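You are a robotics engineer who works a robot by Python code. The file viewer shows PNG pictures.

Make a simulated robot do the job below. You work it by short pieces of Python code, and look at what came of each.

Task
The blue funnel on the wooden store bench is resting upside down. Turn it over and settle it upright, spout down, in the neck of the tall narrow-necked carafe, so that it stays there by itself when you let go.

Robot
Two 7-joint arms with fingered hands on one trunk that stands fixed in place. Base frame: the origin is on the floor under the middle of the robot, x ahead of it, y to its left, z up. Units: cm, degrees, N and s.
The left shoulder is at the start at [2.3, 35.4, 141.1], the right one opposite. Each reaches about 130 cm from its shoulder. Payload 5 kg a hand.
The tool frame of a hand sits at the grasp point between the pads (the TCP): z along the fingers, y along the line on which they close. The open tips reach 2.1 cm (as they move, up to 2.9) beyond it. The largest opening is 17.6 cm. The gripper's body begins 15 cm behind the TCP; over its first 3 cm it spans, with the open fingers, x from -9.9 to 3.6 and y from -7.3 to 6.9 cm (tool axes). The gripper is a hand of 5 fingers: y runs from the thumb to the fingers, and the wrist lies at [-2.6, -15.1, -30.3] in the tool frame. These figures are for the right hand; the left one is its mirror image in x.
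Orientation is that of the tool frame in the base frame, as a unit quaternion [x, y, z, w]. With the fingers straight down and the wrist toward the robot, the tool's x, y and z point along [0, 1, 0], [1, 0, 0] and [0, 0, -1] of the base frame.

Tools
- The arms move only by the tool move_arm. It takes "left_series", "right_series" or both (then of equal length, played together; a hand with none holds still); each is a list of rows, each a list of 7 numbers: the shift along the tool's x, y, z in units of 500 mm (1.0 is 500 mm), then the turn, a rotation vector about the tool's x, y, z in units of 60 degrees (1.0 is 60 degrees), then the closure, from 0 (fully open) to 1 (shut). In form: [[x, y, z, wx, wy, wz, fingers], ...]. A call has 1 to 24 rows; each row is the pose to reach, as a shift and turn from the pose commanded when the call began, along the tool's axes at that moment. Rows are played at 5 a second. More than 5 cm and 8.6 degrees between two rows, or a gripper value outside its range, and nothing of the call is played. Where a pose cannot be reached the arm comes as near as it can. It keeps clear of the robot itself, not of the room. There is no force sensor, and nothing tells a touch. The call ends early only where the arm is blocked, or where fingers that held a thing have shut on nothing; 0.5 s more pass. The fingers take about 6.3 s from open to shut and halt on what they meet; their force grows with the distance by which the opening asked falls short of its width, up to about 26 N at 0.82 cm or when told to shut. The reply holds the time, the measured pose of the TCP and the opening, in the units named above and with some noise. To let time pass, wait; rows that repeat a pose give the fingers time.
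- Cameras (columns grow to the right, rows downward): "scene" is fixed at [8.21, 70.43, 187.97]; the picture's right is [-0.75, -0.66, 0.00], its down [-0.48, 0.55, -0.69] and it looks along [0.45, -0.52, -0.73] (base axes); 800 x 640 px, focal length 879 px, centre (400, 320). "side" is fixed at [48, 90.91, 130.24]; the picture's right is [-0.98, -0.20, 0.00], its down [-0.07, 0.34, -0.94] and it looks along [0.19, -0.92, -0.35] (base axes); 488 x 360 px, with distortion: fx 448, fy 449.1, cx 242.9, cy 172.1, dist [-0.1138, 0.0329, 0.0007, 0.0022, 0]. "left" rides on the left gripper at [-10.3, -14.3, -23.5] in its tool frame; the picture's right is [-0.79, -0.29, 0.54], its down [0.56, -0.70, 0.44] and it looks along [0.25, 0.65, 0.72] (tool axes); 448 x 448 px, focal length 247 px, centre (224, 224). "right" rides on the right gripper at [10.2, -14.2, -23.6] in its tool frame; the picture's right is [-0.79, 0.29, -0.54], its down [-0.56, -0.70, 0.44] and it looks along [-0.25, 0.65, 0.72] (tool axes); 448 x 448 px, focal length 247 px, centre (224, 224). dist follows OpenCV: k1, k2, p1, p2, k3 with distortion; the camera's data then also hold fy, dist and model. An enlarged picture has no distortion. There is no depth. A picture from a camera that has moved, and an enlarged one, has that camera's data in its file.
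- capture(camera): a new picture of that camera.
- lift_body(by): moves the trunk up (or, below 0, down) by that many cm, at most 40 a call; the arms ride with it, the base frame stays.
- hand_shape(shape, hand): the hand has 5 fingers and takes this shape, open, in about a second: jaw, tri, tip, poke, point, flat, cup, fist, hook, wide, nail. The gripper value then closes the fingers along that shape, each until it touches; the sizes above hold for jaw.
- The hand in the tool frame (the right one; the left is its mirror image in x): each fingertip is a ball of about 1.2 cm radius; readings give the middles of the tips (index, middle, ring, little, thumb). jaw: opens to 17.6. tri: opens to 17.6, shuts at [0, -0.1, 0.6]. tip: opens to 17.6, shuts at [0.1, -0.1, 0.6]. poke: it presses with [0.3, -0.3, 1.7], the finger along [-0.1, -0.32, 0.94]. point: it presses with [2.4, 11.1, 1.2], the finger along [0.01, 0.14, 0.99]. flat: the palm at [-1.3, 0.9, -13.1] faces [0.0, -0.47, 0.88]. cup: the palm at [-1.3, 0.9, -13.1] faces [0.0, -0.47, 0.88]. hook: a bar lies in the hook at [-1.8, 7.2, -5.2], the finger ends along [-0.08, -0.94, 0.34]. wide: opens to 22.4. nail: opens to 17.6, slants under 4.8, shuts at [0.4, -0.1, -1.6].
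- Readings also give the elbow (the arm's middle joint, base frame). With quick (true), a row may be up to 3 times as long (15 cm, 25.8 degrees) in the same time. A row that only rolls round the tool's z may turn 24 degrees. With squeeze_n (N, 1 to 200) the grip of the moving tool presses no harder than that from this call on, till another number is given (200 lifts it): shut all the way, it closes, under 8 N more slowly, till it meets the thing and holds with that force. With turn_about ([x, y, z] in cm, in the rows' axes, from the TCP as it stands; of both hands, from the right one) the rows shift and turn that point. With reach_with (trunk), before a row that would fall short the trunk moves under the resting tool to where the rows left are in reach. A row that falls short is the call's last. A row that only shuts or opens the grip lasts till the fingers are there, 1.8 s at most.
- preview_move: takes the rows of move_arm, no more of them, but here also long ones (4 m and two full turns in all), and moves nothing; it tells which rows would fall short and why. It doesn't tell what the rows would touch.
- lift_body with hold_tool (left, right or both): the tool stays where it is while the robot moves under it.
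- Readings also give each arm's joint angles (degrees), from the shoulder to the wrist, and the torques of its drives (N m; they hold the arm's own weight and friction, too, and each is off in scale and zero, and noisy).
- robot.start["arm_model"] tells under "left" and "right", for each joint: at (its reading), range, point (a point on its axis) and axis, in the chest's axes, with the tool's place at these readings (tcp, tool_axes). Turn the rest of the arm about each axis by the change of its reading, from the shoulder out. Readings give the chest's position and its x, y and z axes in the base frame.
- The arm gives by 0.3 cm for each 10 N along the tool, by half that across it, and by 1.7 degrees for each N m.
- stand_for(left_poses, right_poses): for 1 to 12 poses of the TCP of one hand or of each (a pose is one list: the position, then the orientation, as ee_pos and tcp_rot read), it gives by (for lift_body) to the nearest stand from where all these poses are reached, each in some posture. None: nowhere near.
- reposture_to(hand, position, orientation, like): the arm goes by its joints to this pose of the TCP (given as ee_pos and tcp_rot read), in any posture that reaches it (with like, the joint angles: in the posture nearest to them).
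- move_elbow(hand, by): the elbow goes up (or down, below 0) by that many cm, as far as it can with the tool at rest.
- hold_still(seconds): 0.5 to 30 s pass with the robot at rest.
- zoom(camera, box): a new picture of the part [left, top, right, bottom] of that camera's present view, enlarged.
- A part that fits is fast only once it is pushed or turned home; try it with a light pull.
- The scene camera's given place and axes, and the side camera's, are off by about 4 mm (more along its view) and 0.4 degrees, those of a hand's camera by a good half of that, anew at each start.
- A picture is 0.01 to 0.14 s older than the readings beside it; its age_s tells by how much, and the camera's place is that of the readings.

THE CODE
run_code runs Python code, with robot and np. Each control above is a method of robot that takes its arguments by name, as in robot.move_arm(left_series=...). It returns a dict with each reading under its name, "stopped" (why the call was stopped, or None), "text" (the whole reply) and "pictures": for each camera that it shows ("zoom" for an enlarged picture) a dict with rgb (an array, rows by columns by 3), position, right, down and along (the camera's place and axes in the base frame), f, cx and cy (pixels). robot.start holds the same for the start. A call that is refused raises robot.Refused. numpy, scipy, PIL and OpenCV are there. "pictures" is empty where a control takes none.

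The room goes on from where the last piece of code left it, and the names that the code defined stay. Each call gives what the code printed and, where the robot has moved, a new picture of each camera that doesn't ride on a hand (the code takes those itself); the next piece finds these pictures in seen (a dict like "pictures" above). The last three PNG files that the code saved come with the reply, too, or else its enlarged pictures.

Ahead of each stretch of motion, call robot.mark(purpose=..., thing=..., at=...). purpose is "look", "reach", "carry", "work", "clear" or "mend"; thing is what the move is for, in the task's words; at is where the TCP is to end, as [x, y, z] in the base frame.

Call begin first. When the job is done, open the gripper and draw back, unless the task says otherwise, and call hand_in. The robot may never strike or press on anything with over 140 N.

Request:
begin()

```text
The code runs in /workdir/runs/start0.
clock: 0.0
left_ee_pos: [72.43, 48.16, 114.5]
left_tcp_rot: [0.707, 0.707, 0.0, -0.001]
left_opening: 17.56
left_shape: jaw
left_fingertips: [[-1.09, 9.91, 0.54], [1.91, 10.04, 0.69], [4.76, 10.2, 0.09], [7.5, 9.81, -3.23], [0.0, -10.06, 0.33]]
left_joint angles: [37.4, 42.9, -9.8, 118.8, 43.2, -103.7, 26.7]
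left_joint torques: [54.64, 28.87, 21.06, 15.69, -2.53, 4.7, -1.08]
left_elbow: [27.39, 68.83, 113.59]
right_ee_pos: [53.78, -15.62, 105.58]
right_tcp_rot: [0.706, 0.708, 0.0, 0.0]
right_opening: 17.56
right_shape: jaw
right_fingertips: [[1.04, 10.04, 0.64], [-1.92, 9.93, 0.72], [-4.74, 10.09, 0.07], [-7.58, 9.84, -3.18], [0.01, -10.15, 0.43]]
right_joint angles: [50.4, 31.3, -57.9, 141.4, 29.9, -116.9, 74.2]
right_joint torques: [48.73, -0.36, 20.01, 13.8, -4.87, 1.64, 0.66]
right_elbow: [37.3, -58.48, 114.03]
trunk travel left (down, up): [-56.9, 23.2]
chest position: [2.32, 0.09, 141.15]
chest axes: [[0.9996, 0.0, -0.028], [0.0, 1.0, -0.0001], [0.028, 0.0001, 0.9996]]
at 0 s; pictures: scene, side
```

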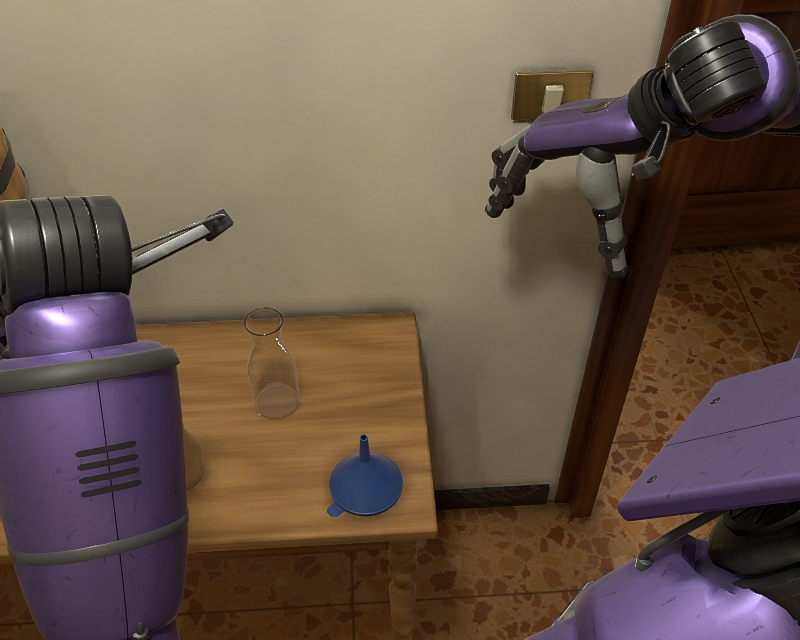

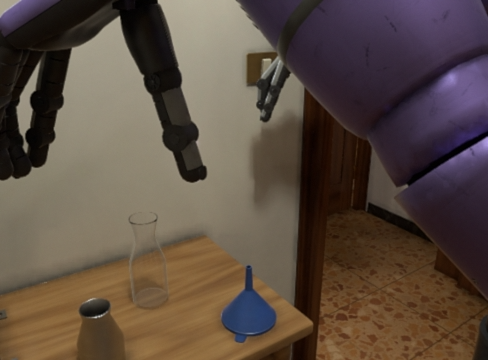

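```python
import numpy as np, json
from PIL import Image
print(robot.start.keys())
print(robot.start['arm_model'])
for k,v in robot.start['pictures'].items():
    print(k,{a:b for a,b in v.items() if a!='rgb'})
pics={}
for c in ['left','right']:
    r=robot.capture(camera=c)
    p=r['pictures'][c]; pics[c]=p
    print({a:b for a,b in p.items() if a!='rgb'})
    Image.fromarray(p['rgb']).resize((896,896),Image.LANCZOS).save(f'{c}.png')
```

```text
dict_keys(['stopped', 'text', 'clock', 'left_ee_pos', 'left_tcp_rot', 'left_opening', 'left_shape', 'left_fingertips', 'left_joint angles', 'left_joint torques', 'left_elbow', 'right_ee_pos', 'right_tcp_rot', 'right_opening', 'right_shape', 'right_fingertips', 'right_joint angles', 'right_joint torques', 'right_elbow', 'trunk travel left (down, up)', 'chest position', 'chest axes', 'pictures', 'arm_model'])
{'left': {'at': [37.4, 42.87, -9.82, 118.84, 43.24, -103.65, 26.67], 'range': [[-66.0, 170.0], [-23.0, 147.0], [-147.0, 147.0], [2.0, 144.0], [-164.0, 164.0], [-115.0, 115.0], [-172.0, 172.0]], 'point': [[-0.02, 26.83, 0.02], [-0.02, 35.4, 0.02], [6.77, 45.59, -8.6], [25.72, 68.91, -26.81], [36.38, 64.42, -16.96], [52.74, 50.7, 5.98], [56.23, 50.71, 1.72]], 'axis': [[0.0, -1.0, -0.0001], [0.7856, 0.0, 0.6187], [-0.4535, -0.6804, 0.5757], [0.2808, -0.7221, -0.6322], [-0.5222, 0.4377, -0.7319], [-0.3471, -0.893, -0.2865], [-0.6337, -0.0018, 0.7736]], 'slides': [False, False, False, False, False, False, False], 'tcp': [69.03, 48.15, -23.66], 'tool_axes': [[-0.0001, 1.0, 0.0023], [0.9992, 0.0, 0.0406], [0.0406, 0.0023, -0.9992]]}, 'right': {'at': [50.39, 31.33, -57.87, 141.45, 29.88, -116.92, 74.18], 'range': [[-66.0, 170.0], [-23.0, 147.0], [-147.0, 147.0], [2.0, 144.0], [-164.0, 164.0], [-115.0, 115.0], [-172.0, 172.0]], 'point':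 [[-0.02, -26.85, 0.02], [-0.02, -35.42, 0.01], [9.95, -43.21, -8.0], [35.7, -58.72, -26.19], [37.71, -45.19, -19.57], [34.6, -18.32, -3.75], [38.09, -18.32, -8.0]], 'axis': [[0.0, -1.0, -0.0001], [-0.6264, 0.0001, -0.7795], [0.6658, -0.5199, -0.5351], [0.315, -0.4543, 0.8333], [-0.0992, 0.8574, 0.505], [0.7434, -0.2735, 0.6104], [0.6347, 0.0005, -0.7727]], 'slides': [False, False, False, False, False, False, False], 'tcp': [50.92, -15.67, -33.35], 'tool_axes': [[0.0004, 1.0, 0.001], [0.9991, -0.0005, 0.0419], [0.0419, 0.001, -0.9991]]}}
scene {'position': array([  8.21,  70.43, 187.97]), 'right': array([-0.7513, -0.66  ,  0.    ]), 'down': array([-0.4804,  0.5469, -0.6857]), 'along': array([ 0.4525, -0.5151, -0.7279]), 'f': 879.2, 'cx': 400.0, 'cy': 320.0, 'age_s': 0.049}
right {'position': array([ 39.59,  -5.42, 129.14]), 'right': array([ 0.2852, -0.7925,  0.539 ]), 'down': array([-0.703 , -0.5552, -0.4445]), 'along': array([ 0.6515, -0.2521, -0.7155]), 'f': 246.8, 'cx': 224.0, 'cy': 224.0, 'age_s': 0.016}
left {'position': array([ 58.2 ,  37.78, 138.13]), 'right': array([-0.2875, -0.7903, -0.5411]), 'down': array([-0.7042,  0.5574, -0.4399]), 'along': array([ 0.6492,  0.2546, -0.7167]), 'f': 246.8, 'cx': 224.0, 'cy': 224.0, 'age_s': 0.029}
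side {'position': array([ 48.  ,  90.91, 130.24]), 'right': array([-0.9794, -0.2021,  0.    ]), 'down': array([-0.0705,  0.3419, -0.9371]), 'along': array([ 0.1894, -0.9178, -0.3491]), 'f': 448.0, 'cx': 242.9, 'cy': 172.1, 'fy': 449.1, 'dist': array([-0.1138,  0.0329,  0.0007,  0.0022,  0.    ]), 'model': 'radial', 'age_s': 0.084}
{'position': array([ 58.2 ,  37.78, 138.13]), 'right': array([-0.2875, -0.7903, -0.5411]), 'down': array([-0.7042,  0.5574, -0.4399]), 'along': array([ 0.6492,  0.2546, -0.7167]), 'f': 246.8, 'cx': 224.0, 'cy': 224.0, 'age_s': 0.029}
{'position': array([ 39.59,  -5.42, 129.14]), 'right': array([ 0.2852, -0.7925,  0.539 ]), 'down': array([-0.703 , -0.5552, -0.4445]), 'along': array([ 0.6515, -0.2521, -0.7155]), 'f': 246.8, 'cx': 224.0, 'cy': 224.0, 'age_s': 0.016}
at 0 s; pictures: left.png, right.png
```

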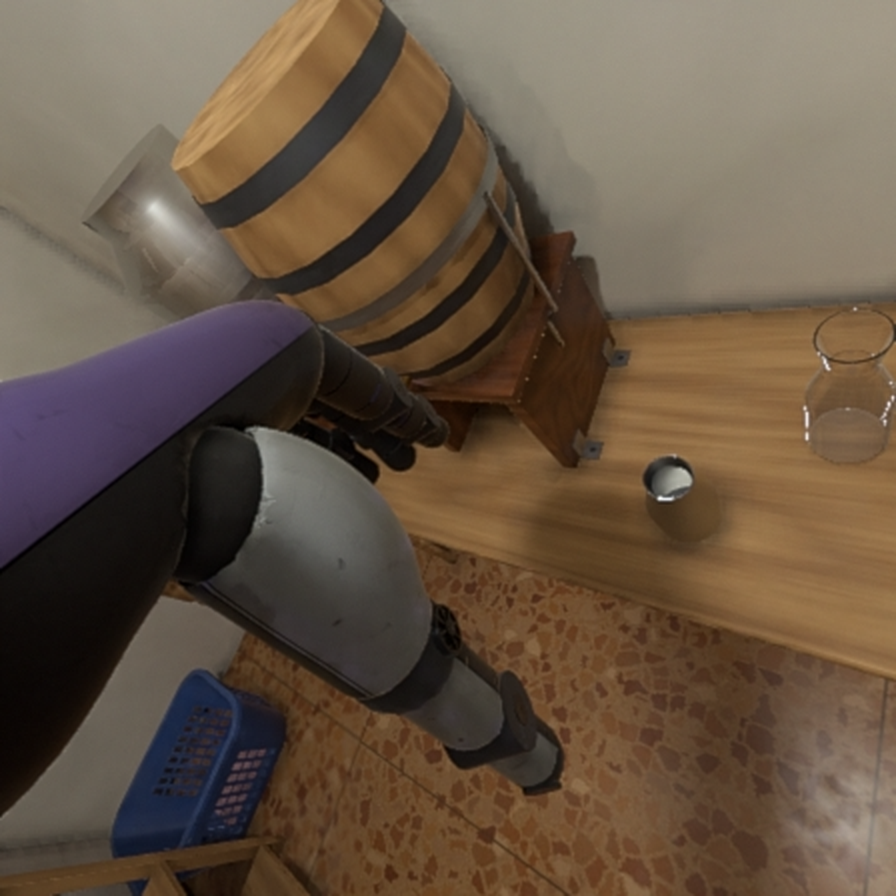

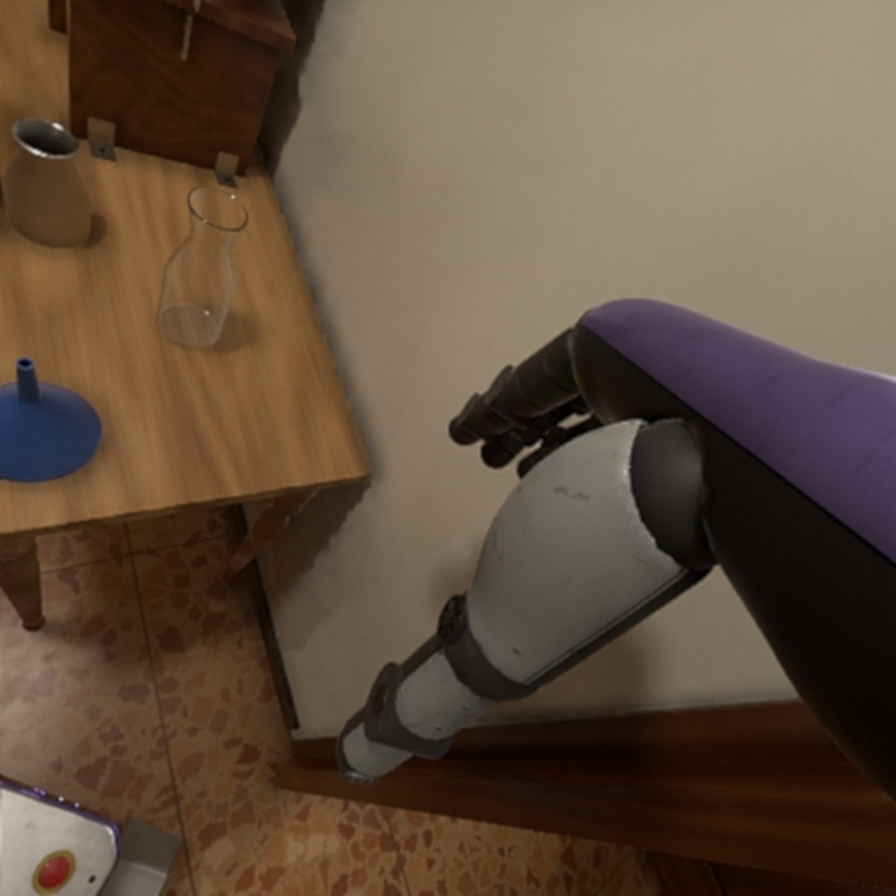

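```python
Z={}
def zoom(cam,box,name):
    r=robot.zoom(camera=cam,box=box)
    p=r['pictures']['zoom']; Z[name]=p
    print(name,p['rgb'].shape,{a:b for a,b in p.items() if a!='rgb'})
    Image.fromarray(p['rgb']).save(name+'.png')
    return p
zoom('scene',[300,410,430,540],'sf')
zoom('side',[200,255,300,355],'df')
zoom('right',[0,160,90,250],'rf')
```

```text
sf (640, 800, 3) {'position': array([  8.21,  70.43, 187.97]), 'right': array([-0.7513, -0.66  ,  0.    ]), 'down': array([-0.4804,  0.5469, -0.6857]), 'along': array([ 0.4525, -0.5151, -0.7279]), 'f': 4328.3, 'cx': 572.3, 'cy': -443.1, 'age_s': 0.049}
df (360, 488, 3) {'position': array([ 48.  ,  90.91, 130.24]), 'right': array([-0.9794, -0.2021,  0.    ]), 'down': array([-0.0705,  0.3419, -0.9371]), 'along': array([ 0.1894, -0.9178, -0.3491]), 'f': 1562.4, 'cx': 219.4, 'cy': -289.4, 'age_s': 0.084}
rf (448, 448, 3) {'position': array([ 39.59,  -5.42, 129.14]), 'right': array([ 0.2852, -0.7925,  0.539 ]), 'down': array([-0.703 , -0.5552, -0.4445]), 'along': array([ 0.6515, -0.2521, -0.7155]), 'f': 1228.3, 'cx': 1115.0, 'cy': 318.6, 'age_s': 0.016}
at 0 s; pictures: sf.png, df.png, rf.png
```

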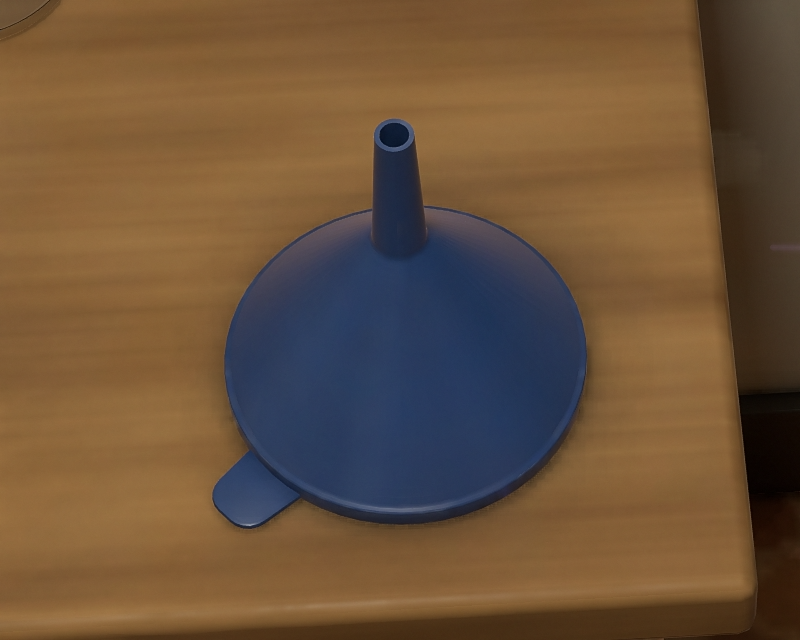

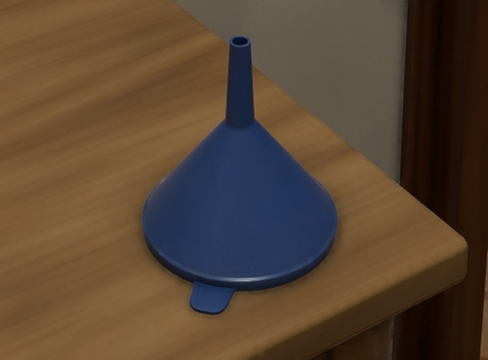

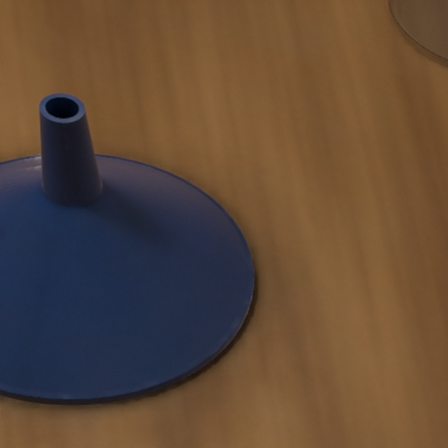

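```python
zoom('scene',[205,295,335,425],'sc')
zoom('side',[90,200,210,320],'dc')
zoom('right',[50,80,150,180],'rc')
```

```text
sc (640, 800, 3) {'position': array([  8.21,  70.43, 187.97]), 'right': array([-0.7513, -0.66  ,  0.    ]), 'down': array([-0.4804,  0.5469, -0.6857]), 'along': array([ 0.4525, -0.5151, -0.7279]), 'f': 4328.3, 'cx': 1040.0, 'cy': 123.1, 'age_s': 0.049}
dc (360, 488, 3) {'position': array([ 48.  ,  90.91, 130.24]), 'right': array([-0.9794, -0.2021,  0.    ]), 'down': array([-0.0705,  0.3419, -0.9371]), 'along': array([ 0.1894, -0.9178, -0.3491]), 'f': 1304.0, 'cx': 520.7, 'cy': -81.2, 'age_s': 0.084}
rc (448, 448, 3) {'position': array([ 39.59,  -5.42, 129.14]), 'right': array([ 0.2852, -0.7925,  0.539 ]), 'down': array([-0.703 , -0.5552, -0.4445]), 'along': array([ 0.6515, -0.2521, -0.7155]), 'f': 1105.5, 'cx': 779.5, 'cy': 645.1, 'age_s': 0.016}
at 0 s; pictures: sc.png, dc.png, rc.png
```

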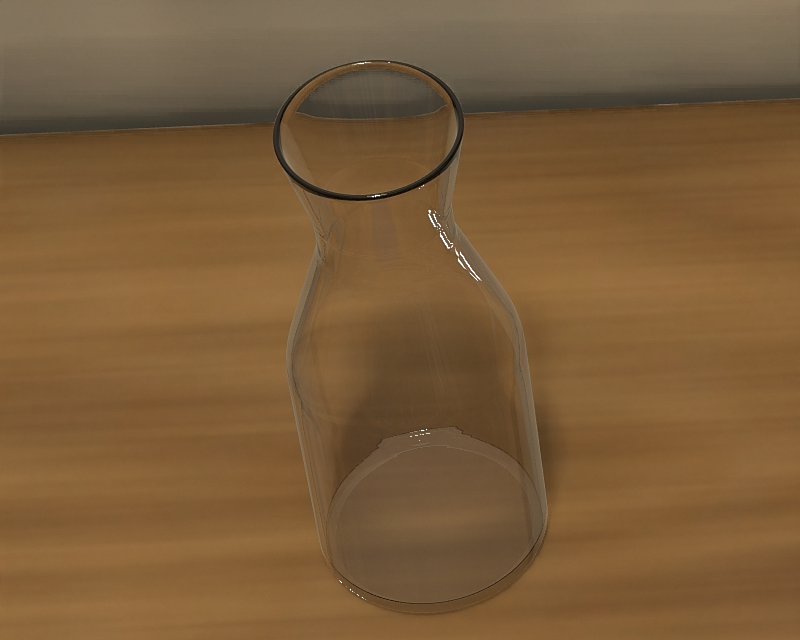

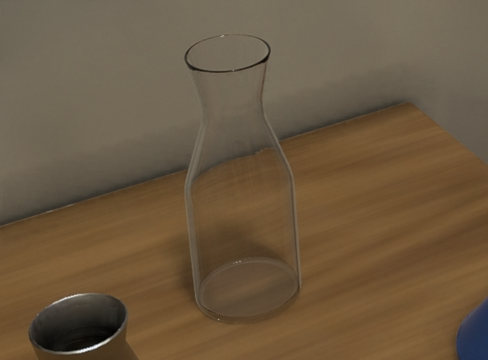

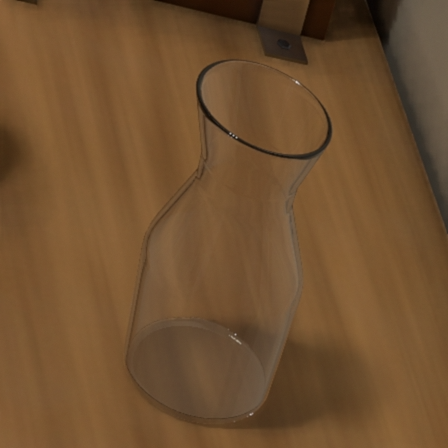

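```python
import cv2
from scipy.spatial.transform import Rotation as Rot
from scipy.optimize import least_squares
def ray(p,uv):
    if 'dist' in p:
        K=np.array([[p['f'],0,p['cx']],[0,p['fy'],p['cy']],[0,0,1]])
        x,y=cv2.undistortPoints(np.array([[uv]],float),K,np.array(p['dist'])).ravel()
    else:
        x=(uv[0]-p['cx'])/p['f']; y=(uv[1]-p['cy'])/p['f']
    d=p['along']+x*p['right']+y*p['down']
    return np.array(p['position']),d/np.linalg.norm(d)
def proj(p,X):
    X=np.atleast_2d(X)-p['position']
    z=X@p['along']; x=X@p['right']/z; y=X@p['down']/z
    if 'dist' in p:
        k1,k2,p1,p2,k3=p['dist']; r2=x*x+y*y; g=1+k1*r2+k2*r2**2+k3*r2**3
        x,y=x*g+2*p1*x*y+p2*(r2+2*x*x), y*g+p1*(r2+2*y*y)+2*p2*x*y
    return np.stack([p['cx']+p['f']*x,p['cy']+p.get('fy',p['f'])*y],1)
def tri(obs):
    A=np.zeros((3,3));b=np.zeros(3);rs=[]
    for p,uv in obs:
        o,d=ray(p,uv);M=np.eye(3)-np.outer(d,d);A+=M;b+=M@o;rs.append((o,M))
    X=np.linalg.solve(A,b)
    return X.round(2),[round(float(np.linalg.norm(M@(X-o))),2) for o,M in rs]
def onz(p,uv,z):
    o,d=ray(p,uv);return o+d*(z-o[2])/d[2]
np.set_printoptions(suppress=True,precision=3,linewidth=160)
S=robot.start['pictures']
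print('tip',tri([(Z['sf'],(394,135)),(Z['df'],(240,42)),(Z['rf'],(62,108))]))
print('carafe rim',tri([(Z['sc'],(369,130)),(Z['dc'],(227.5,53)),(Z['rc'],(264,109)),(S['left'],(855/2,335/2))]))
print('carafe base',tri([(Z['sc'],(436,530)),(Z['dc'],(248,293)),(Z['rc'],(196,376))]))
print('corner front',tri([(Z['sf'],(750,590)),(Z['df'],(466,243))]))
print('tab',tri([(Z['sf'],(229,515)),(Z['df'],(206,311))]))
print('corner back',tri([(S['scene'],(415,314)),(S['side'],(205,236)),(S['right'],(370/2,476/2))]))
print('jug',tri([(S['side'],(94.5,308)),(S['left'],(668/2,478/2)),(S['right'],(45/2,138/2))]))
zoom('left',[360,140,448,240],'lc')
```

```text
tip (array([62.14, 16.87, 82.33]), [0.15, 0.07, 0.12])
carafe rim (array([84.48, 14.63, 89.87]), [0.41, 0.24, 0.14, 0.71])
carafe base (array([84.64, 14.79, 69.58]), [0.15, 0.11, 0.15])
corner front (array([48.9 , 15.93, 70.02]), [0.08, 0.08])
tab (array([62.39, 24.8 , 70.5 ]), [0.01, 0.01])
corner back (array([ 81.12, -16.94,  68.93]), [0.1, 0.2, 0.19])
jug (array([85.77, 34.42, 81.87]), [0.24, 0.36, 0.21])
lc (448, 448, 3) {'position': array([ 58.2 ,  37.78, 138.13]), 'right': array([-0.287, -0.79 , -0.541]), 'down': array([-0.704,  0.557, -0.44 ]), 'along': array([ 0.649,  0.255, -0.717]), 'f': 1105.5, 'cx': -555.5, 'cy': 376.3, 'age_s': 0.029}
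at 0 s; pictures: lc.png
```

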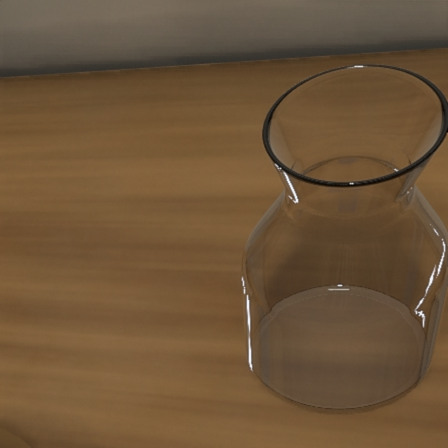

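```python
def circ(c,r,n=np.array([0,0,1.]),N=120):
    n=np.array(n,float);n/=np.linalg.norm(n)
    a=np.cross(n,[1,0,0.]) if abs(n[0])<0.9 else np.cross(n,[0,1.,0]);a/=np.linalg.norm(a);b=np.cross(n,a)
    t=np.linspace(0,2*np.pi,N)
    return np.array(c)+r*(np.outer(np.cos(t),a)+np.outer(np.sin(t),b))
def draw(p,curves,name,sc=2,col=(255,255,0)):
    im=cv2.resize(np.ascontiguousarray(p['rgb']),None,fx=sc,fy=sc,interpolation=cv2.INTER_CUBIC)
    for c in curves:
        uv=(proj(p,c)*sc*16).astype(np.int32)
        cv2.polylines(im,[uv.reshape(-1,1,2)],False,col,1,cv2.LINE_AA,4)
    if name: Image.fromarray(im).save(name)
    return im
# per picture: axis through the tip seen in this picture
for nm,tip,pts in [('sf',(394,135),{'tipL':(374,135),'tipR':(415,135),'neckL':(371,236),'neckR':(427,234),'rimL':(224,365),'rimR':(587,350)}),
                   ('df',(240,42),{'tipL':(229.5,42),'tipR':(251,42),'neckL':(226,119),'neckR':(255,119),'rimL':(142,218),'rimR':(338,218)}),
                   ('rf',(62,108),{'tipL':(39.5,108),'tipR':(85,108),'neckL':(41,185),'neckR':(103,186),'rimR':(255,270)})]:
    p=Z[nm]; T=onz(p,tip,82.3); print(nm,T)
    for k,uv in pts.items():
        o,d=ray(p,uv)
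        # closest approach to vertical axis
        t=np.dot((T-o)[:2],d[:2])/np.dot(d[:2],d[:2]); X=o+t*d
        print('  ',k,'r',np.linalg.norm((X-T)[:2]).round(2),'z',X[2].round(2))
    cs=[circ([T[0],T[1],z],r) for z,r in [(82.3,.62),(77.9,.87),(70.7,5.8),(69.8,5.8)]]
    draw(p,cs,nm+'_o.png',sc=2)
```

```text
sf [62.276 16.934 82.3  ]
   tipL r 0.59 z 82.36
   tipR r 0.62 z 82.25
   neckL r 0.86 z 77.14
   neckR r 0.86 z 77.07
   rimL r 5.73 z 71.13
   rimR r 5.78 z 70.76
df [62.135 16.712 82.3  ]
   tipL r 0.59 z 82.3
   tipR r 0.62 z 82.31
   neckL r 0.78 z 77.2
   neckR r 0.88 z 77.22
   rimL r 5.69 z 70.6
   rimR r 5.78 z 70.75
rf [62.026 16.801 82.3  ]
   tipL r 0.59 z 82.31
   tipR r 0.61 z 82.33
   neckL r 0.88 z 77.29
   neckR r 0.9 z 77.11
   rimR r 5.82 z 71.52
at 0 s; pictures: sf_o.png, df_o.png, rf_o.png
```

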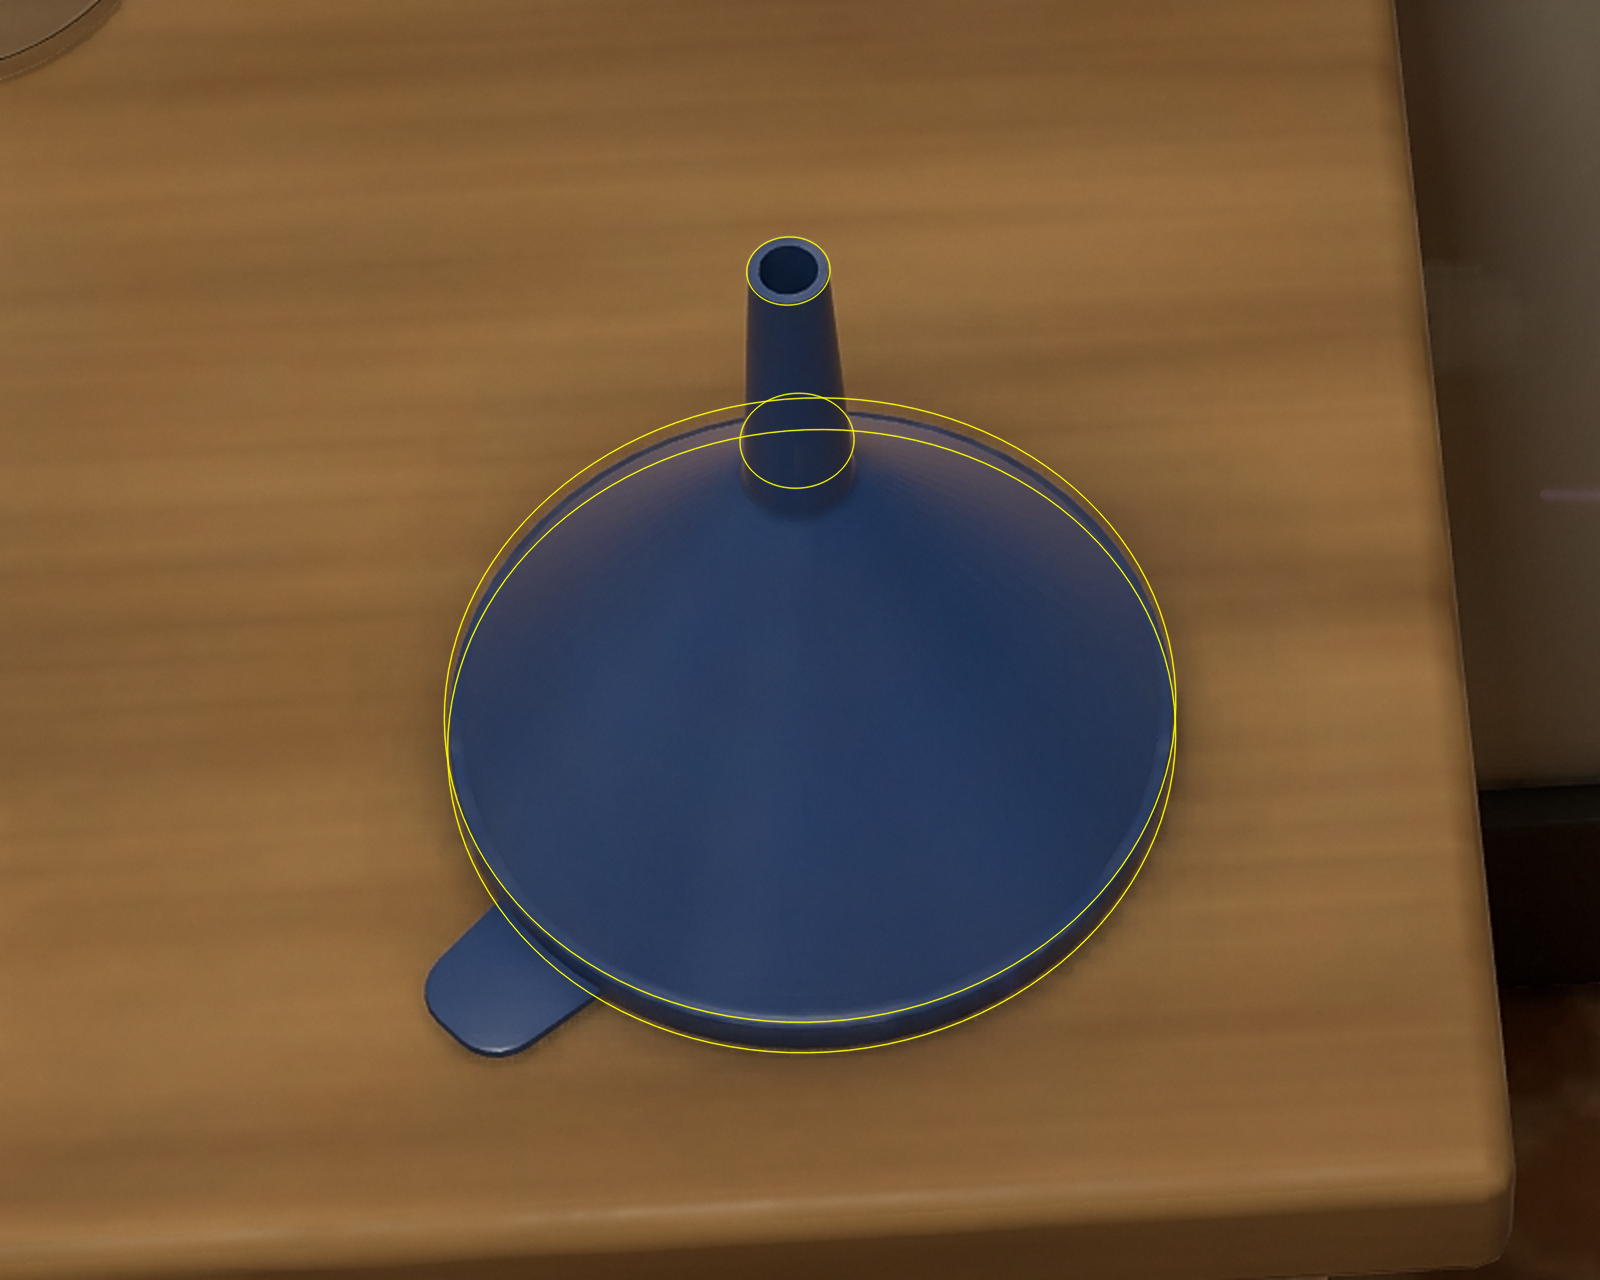

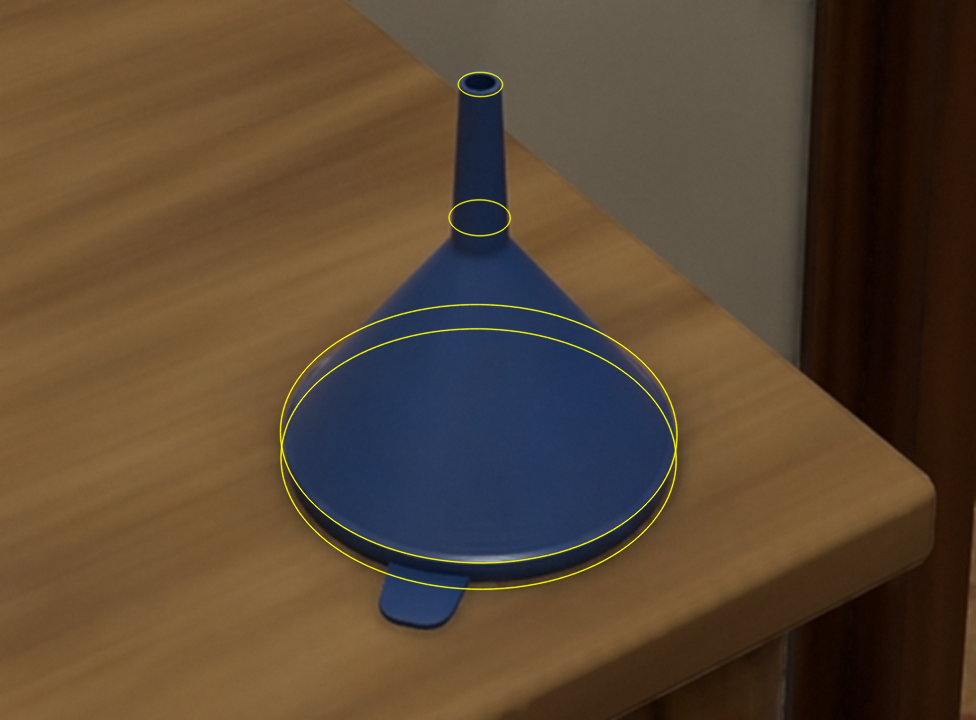

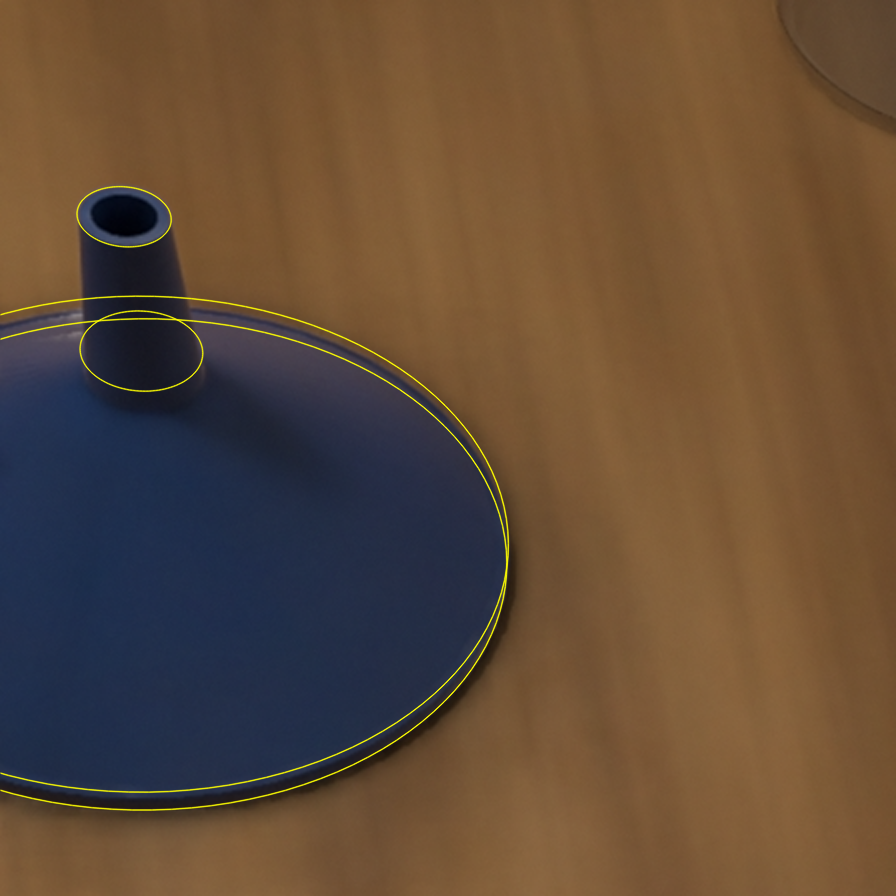

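```python
zoom('left',[20,40,160,180],'l1')
zoom('scene',[440,0,800,300],'s1')
zoom('side',[200,0,488,360],'d1')
for uv in [(140,324),(250,319),(415,314),(437,532),(190,545)]:
    print(uv,onz(S['scene'],uv,69.9))
for uv in [(437,509),(548,502),(556,502),(572,517),(590,517),(675,252),(790,240)]:
    print('floor',uv,onz(S['scene'],uv,0))
for uv in [(612,320),(890,302),(575,466),(620,357),(590,450),(450,450)]:
    print('L',uv,onz(S['left'],np.array(uv)/2,69.9))
print('switch',tri([(S['scene'],(513,72)),(S['side'],(246,54))]))
```

```text
l1 (448, 448, 3) {'position': array([ 58.2 ,  37.78, 138.13]), 'right': array([-0.287, -0.79 , -0.541]), 'down': array([-0.704,  0.557, -0.44 ]), 'along': array([ 0.649,  0.255, -0.717]), 'f': 789.6, 'cx': 652.8, 'cy': 588.8, 'age_s': 0.029}
s1 (640, 800, 3) {'position': array([  8.21,  70.43, 187.97]), 'right': array([-0.751, -0.66 ,  0.   ]), 'down': array([-0.48 ,  0.547, -0.686]), 'along': array([ 0.453, -0.515, -0.728]), 'f': 1875.6, 'cx': -53.3, 'cy': 682.7, 'age_s': 0.049}
d1 (360, 488, 3) {'position': array([ 48.  ,  90.91, 130.24]), 'right': array([-0.979, -0.202,  0.   ]), 'down': array([-0.07 ,  0.342, -0.937]), 'along': array([ 0.189, -0.918, -0.349]), 'f': 427.7, 'cx': 230.2, 'cy': 171.8, 'age_s': 0.084}
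(140, 324) [116.827  19.16   69.9  ]
(250, 319) [102.59    4.971  69.9  ]
(415, 314) [ 80.526 -16.111  69.9  ]
(437, 532) [48.531 16.103 69.9  ]
(190, 545) [74.736 42.004 69.9  ]
floor (437, 509) [ 76.417 -20.904   0.   ]
floor (548, 502) [ 57.174 -40.425   0.   ]
floor (556, 502) [ 55.697 -41.723   0.   ]
floor (572, 517) [ 50.404 -40.806   0.   ]
floor (590, 517) [ 47.124 -43.687   0.   ]
floor (675, 252) [  79.141 -142.321    0.   ]
floor (790, 240) [  54.234 -171.804    0.   ]
L (612, 320) [122.408  24.479  69.9  ]
L (890, 302) [96.423 -1.584 69.9  ]
L (575, 466) [101.201  43.382  69.9  ]
L (620, 357) [114.4    27.551  69.9  ]
L (590, 450) [102.194  40.083  69.9  ]
L (450, 450) [119.283  61.795  69.9  ]
switch (array([ 71.75, -27.34, 118.58]), [0.2, 0.2])
at 0 s; pictures: l1.png, s1.png, d1.png
```

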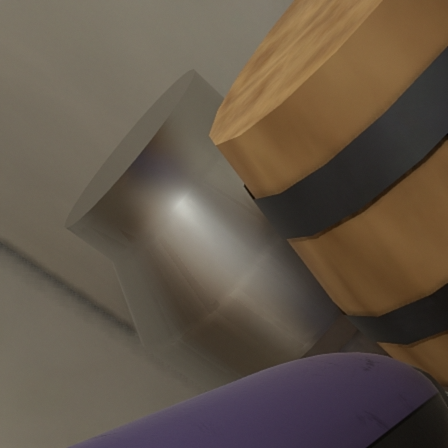

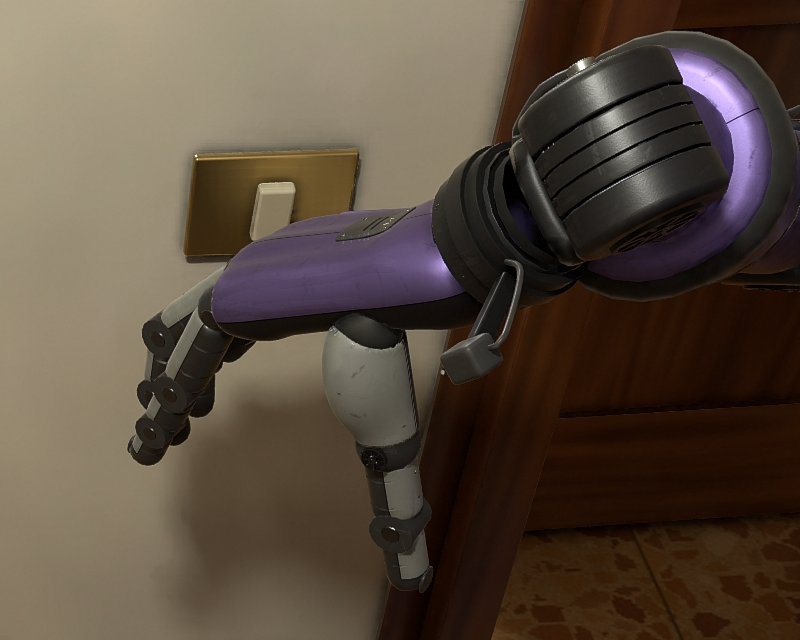

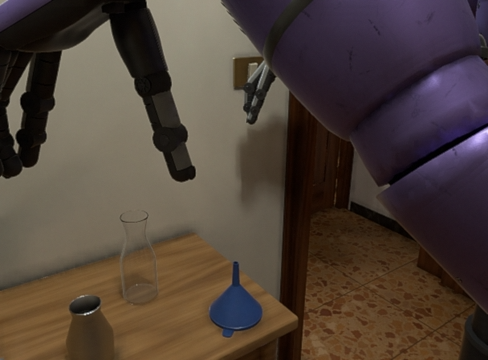

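```python
st=robot.start
AM=st['arm_model']
def fk(side,q,chest=None,full=False):
    m=AM[side]
    if chest is None: chest=(np.array(st['chest position']),np.array(st['chest axes']).T)
    cp,cR=chest
    R=np.eye(3);t=np.zeros(3);pts=[];axs=[];Ts=[]
    for i in range(7):
        p=np.array(m['point'][i]);a=np.array(m['axis'][i]);a=a/np.linalg.norm(a)
        pts.append(cp+cR@(R@p+t));axs.append(cR@R@a)
        Ri=Rot.from_rotvec(a*np.radians(q[i]-m['at'][i])).as_matrix()
        t=t+R@(p-Ri@p);R=R@Ri;Ts.append((cR@R,cp+cR@t))
    P=cp+cR@(R@np.array(m['tcp'])+t);Rt=cR@R@np.array(m['tool_axes']).T
    return (P,Rt,np.array(pts),np.array(axs),Ts) if full else (P,Rt)
for s in ['left','right']:
    P,Rt,pts,axs,_=fk(s,st[s+'_joint angles'],full=True);print(s,P,Rt,pts,axs,sep='\n')
r=robot.preview_move(right_series=[[0.6,0.16,0.3,0,0,0,0.5]])
print(r)
# door edges as vertical lines
def vline(obs):
    A=[];b=[]
    for p,uv in obs:
        o,d=ray(p,uv);n=np.array([-d[1],d[0]]);n/=np.linalg.norm(n);A.append(n);b.append(n@o[:2])
    x=np.linalg.lstsq(np.array(A),np.array(b),rcond=None)[0];return x,np.array(A)@x-b
for nm,cam,box in [('s2','scene',[520,380,680,540]),('r2','right',[120,300,448,448]),('d2','side',[270,200,370,360])]:
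    p=zoom(cam,box,nm)
    Image.fromarray((255*(p['rgb']/255.)**0.5).astype(np.uint8)).save(nm+'.png')
```

```text
left
[ 70.658  48.329 115.555]
[[-0.002  1.     0.012]
 [ 1.     0.002  0.003]
 [ 0.003  0.012 -1.   ]]
[[  2.301  26.92  141.168]
 [  2.301  35.49  141.167]
 [  8.843  45.685 132.364]
 [ 27.268  69.018 113.639]
 [ 38.207  64.538 123.183]
 [ 55.222  50.835 145.652]
 [ 58.588  50.854 141.293]]
[[-0.    -1.     0.   ]
 [ 0.803  0.     0.596]
 [-0.437 -0.681  0.588]
 [ 0.264 -0.722 -0.64 ]
 [-0.543  0.437 -0.717]
 [-0.354 -0.893 -0.277]
 [-0.611 -0.003  0.791]]
right
[ 52.29  -15.547 106.364]
[[ 0.     1.     0.013]
 [ 1.    -0.     0.001]
 [ 0.001  0.013 -1.   ]]
[[  2.301 -26.76  141.173]
 [  2.3   -35.33  141.164]
 [ 12.047 -43.114 132.878]
 [ 37.286 -58.609 113.973]
 [ 39.484 -45.076 120.528]
 [ 36.827 -18.2   136.419]
 [ 40.193 -18.199 132.071]]
[[-0.    -1.     0.   ]
 [-0.648  0.    -0.762]
 [ 0.651 -0.52  -0.554]
 [ 0.339 -0.454  0.824]
 [-0.085  0.858  0.507]
 [ 0.761 -0.273  0.589]
 [ 0.612  0.001 -0.791]]
{'stopped': None, 'text': 'every row is in reach\nright fingertips at the last pose, as now bent (base frame): [[71.8, 15.4, 90.1], [71.8, 12.4, 90.0], [71.9, 9.5, 90.7], [71.6, 6.8, 93.9], [51.7, 14.3, 90.3]]', 'every row is in reach': '', 'right fingertips at the last pose, as now bent (base frame)': [[71.8, 15.4, 90.1], [71.8, 12.4, 90.0], [71.9, 9.5, 90.7], [71.6, 6.8, 93.9], [51.7, 14.3, 90.3]], 'pictures': {}}
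s2 (640, 800, 3) {'position': array([  8.21,  70.43, 187.97]), 'right': array([-0.751, -0.66 ,  0.   ]), 'down': array([-0.48 ,  0.547, -0.686]), 'along': array([ 0.453, -0.515, -0.728]), 'f': 3516.8, 'cx': -400.0, 'cy': -240.0, 'age_s': 0.049}
r2 (448, 448, 3) {'position': array([ 39.59,  -5.42, 129.14]), 'right': array([ 0.285, -0.792,  0.539]), 'down': array([-0.703, -0.555, -0.445]), 'along': array([ 0.651, -0.252, -0.716]), 'f': 337.0, 'cx': 142.0, 'cy': 142.0, 'age_s': 0.016}
d2 (360, 488, 3) {'position': array([ 48.  ,  90.91, 130.24]), 'right': array([-0.979, -0.202,  0.   ]), 'down': array([-0.07 ,  0.342, -0.937]), 'along': array([ 0.189, -0.918, -0.349]), 'f': 978.9, 'cx': 72.0, 'cy': -61.0, 'age_s': 0.084}
at 0 s; pictures: scene, side, s2.png, r2.png, d2.png
```

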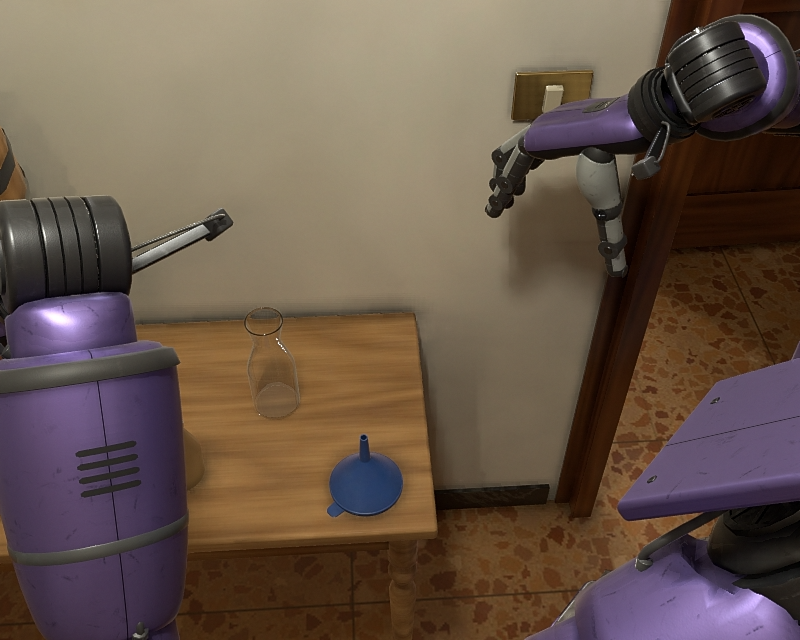

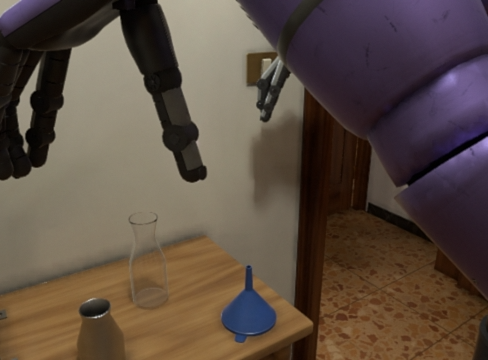

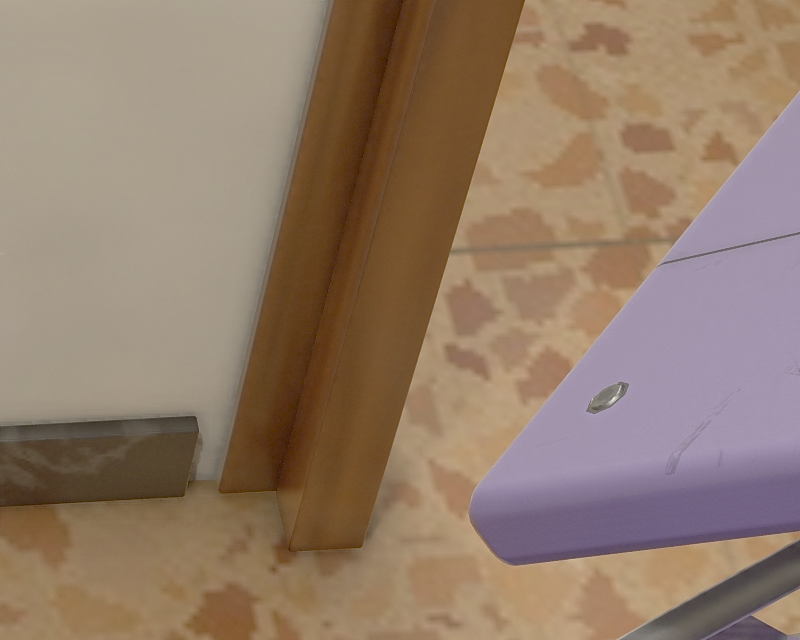

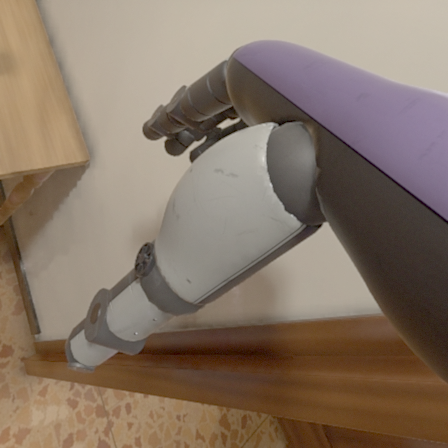

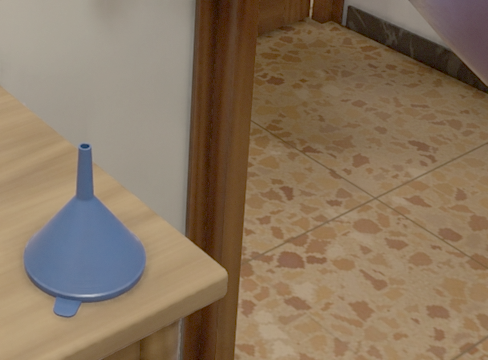

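```python
print('jamb outer',tri([(Z['s2'],(361,548)),(Z['r2'],(25,375))]),onz(Z['s2'],(361,548),0))
print('jamb inner',tri([(Z['s2'],(291,551)),(Z['r2'],(23,361))]),onz(Z['s2'],(291,551),0))
print(vline([(Z['s2'],(524,0)),(Z['r2'],(300,420)),(Z['d2'],(252,110))]))
JP=np.array([[50.3,-40.9],[47.0,-43.9],[57,-54],[60.3,-51]])
def d2poly(p):
    best=1e9
    for i in range(4):
        a,b=JP[i],JP[(i+1)%4];t=np.clip((p-a)@(b-a)/((b-a)@(b-a)),0,1);best=min(best,np.linalg.norm(p-a-t*(b-a)))
    return best
OFF={}
for s in ['left','right']:
    P,Rt=fk(s,st[s+'_joint angles']);Rm=Rot.from_quat(st[s+'_tcp_rot']).as_matrix()
    OFF[s]=(Rt.T@(np.array(st[s+'_ee_pos'])-P),Rt.T@Rm);print(OFF[s][0])
def fk2(s,q):
    P,Rt,pts,axs,_=fk(s,q,full=True);return P+Rt@OFF[s][0],Rt@OFF[s][1],pts,axs
def jclear(q):
    P,Rt,pts,axs=fk2('right',q)
    f0=pts[4]-axs[4]*14
    pp=[pts[1]+(pts[3]-pts[1])*t for t in np.linspace(0,1,12)]+[f0+(pts[5]-f0)*t for t in np.linspace(0,1,24)]
    return min(d2poly(p[:2]) for p in pp)
def swivel(s,q):
    P,Rt,pts,axs=fk2(s,q);a=pts[5]-pts[1];a/=np.linalg.norm(a);d=np.array([0,0,-1.])+a*a[2];d/=np.linalg.norm(d)
    o=np.cross(d,a)*(1 if s=='right' else -1);e=pts[3]-pts[1];return np.degrees(np.arctan2(e@o,e@d))
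def jac(s,q):
    P,Rt,pts,axs=fk2(s,q);return np.vstack([np.cross(axs,P-pts).T/100,axs.T]),P,Rt
def ik(s,Pt,Rg,q0,sw=None,bias=None,k=0.0,it=40):
    q=np.array(q0,float);rg=np.array(AM[s]['range'])
    for i in range(it):
        J,P,Rt=jac(s,q);e=np.r_[(Pt-P)/100,Rot.from_matrix(Rg@Rt.T).as_rotvec()]
        if sw is not None:
            s0=swivel(s,q);g=np.array([(swivel(s,q+np.eye(7)[j]*.1)-s0)/.1 for j in range(7)]);J=np.vstack([J,g]);e=np.r_[e,np.radians(sw-s0)]
        Ji=J.T@np.linalg.inv(J@J.T+1e-5*np.eye(len(e)));dq=np.degrees(Ji@e)
        if bias is not None and i==0: dq+=k*(np.eye(7)-Ji@J)@(bias-q)
        dq*=min(1,15/max(abs(dq).max(),1e-9));q=q+dq
        if np.linalg.norm(e)<1e-4 and i>0:break
    return q
def Rdown(yaw):
    return Rot.from_euler('z',yaw,degrees=True).as_matrix()@np.array([[0,1,0],[1,0,0],[0,0,-1.]]).T
q0=np.array(st['right_joint angles']);P0=np.array(st['right_ee_pos'])
print('now',jclear(q0),swivel('right',q0),swivel('left',np.array(st['left_joint angles'])))
for yaw in [0,20,40]:
  Pt=np.array([62.1,17,90])
  for sw in [15,25,35]:
    q=ik('right',Pt,Rdown(yaw),q0,sw=sw)
    print(yaw,sw,q.round(0),'elbow',fk2('right',q)[2][3].round(0),np.array([jclear(q0+(q-q0)*t) for t in np.linspace(0,1,11)]).round(1))
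  q=q0.copy();cl=[]
  for t in np.linspace(0,1,21):
    q=ik('right',P0+(Pt-P0)*t,Rdown(yaw*t),q);cl.append(jclear(q))
  print(' minnorm',q.round(0),swivel('right',q),np.array(cl[::2]).round(1))
```

```text
jamb outer (array([ 46.88, -43.82,   0.03]), [0.22, 0.22]) [ 47.078 -43.727   0.   ]
jamb inner (array([ 50.13, -41.62,  -1.23]), [0.32, 0.32]) [ 50.152 -40.753   0.   ]
(array([ 47.409, -44.947]), array([-0.181,  0.312, -0.135]))
[-0.175  1.759  1.076]
[-0.073  1.479  0.803]
now 7.619658394360011 56.142763652409116 39.95206859828734
0 15 [  27.  -13.  -54.   98.  -17. -101.   50.] elbow [ 26. -21.  99.] [ 7.6  6.7  6.5  7.   8.2 10.7 14.1 18.  22.2 26.5 30.8]
0 25 [  34.   -9.  -60.   98.   -9. -103.   58.] elbow [ 30. -25. 101.] [ 7.6  6.6  6.1  6.2  6.8  8.3 11.  14.3 17.8 21.4 25.1]
0 35 [  40.   -5.  -66.   98.   -1. -103.   66.] elbow [ 35. -27. 104.] [ 7.6  6.4  5.7  5.4  5.4  6.1  8.2 10.9 13.8 16.8 20. ]
 minnorm [  51.   -2.  -76.   98.   12. -102.   79.] 51.21916609841985 [ 7.6  6.4  5.2  4.3  3.5  3.2  4.7  6.7  8.7 10.9 13.4]
20 15 [ 26.  -9. -50. 102.  -6. -93.  32.] elbow [ 26. -25.  98.] [ 7.6  6.9  6.7  7.2  8.3 10.2 13.  16.4 20.1 24.  28. ]
20 25 [ 32.  -4. -56. 102.   1. -93.  40.] elbow [ 30. -29. 100.] [ 7.6  6.8  6.4  6.5  7.1  8.1 10.  12.5 15.5 18.7 22.1]
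20 35 [ 39.  -0. -63. 102.   7. -93.  48.] elbow [ 34. -32. 103.] [ 7.6  6.6  6.   5.8  5.8  6.3  7.2  9.  11.3 13.9 16.6]
 minnorm [ 52.   5. -76. 102.  19. -89.  63.] 54.07515393902668 [7.6 6.5 5.6 4.8 4.1 3.4 2.9 3.5 4.9 6.5 8.1]
40 15 [ 27.  -6. -45. 103.   9. -87.  12.] elbow [ 26. -28.  98.] [ 7.6  6.9  6.7  7.   8.1  9.7 12.  14.9 18.3 21.8 25.6]
40 25 [ 32.  -1. -52. 103.  14. -86.  20.] elbow [ 30. -32. 100.] [ 7.6  6.8  6.4  6.4  6.9  7.8  9.3 11.3 13.8 16.5 19.5]
40 35 [ 38.   3. -58. 103.  19. -83.  27.] elbow [ 34. -35. 103.] [ 7.6  6.7  6.   5.7  5.8  6.2  6.9  8.   9.6 11.6 13.9]
 minnorm [ 54.  10. -75. 103.  29. -76.  44.] 56.697343572752054 [7.6 6.8 6.  5.2 4.5 3.8 3.2 2.7 2.3 2.9 4.1]
at 0 s; pictures: none, as the robot has not moved
```

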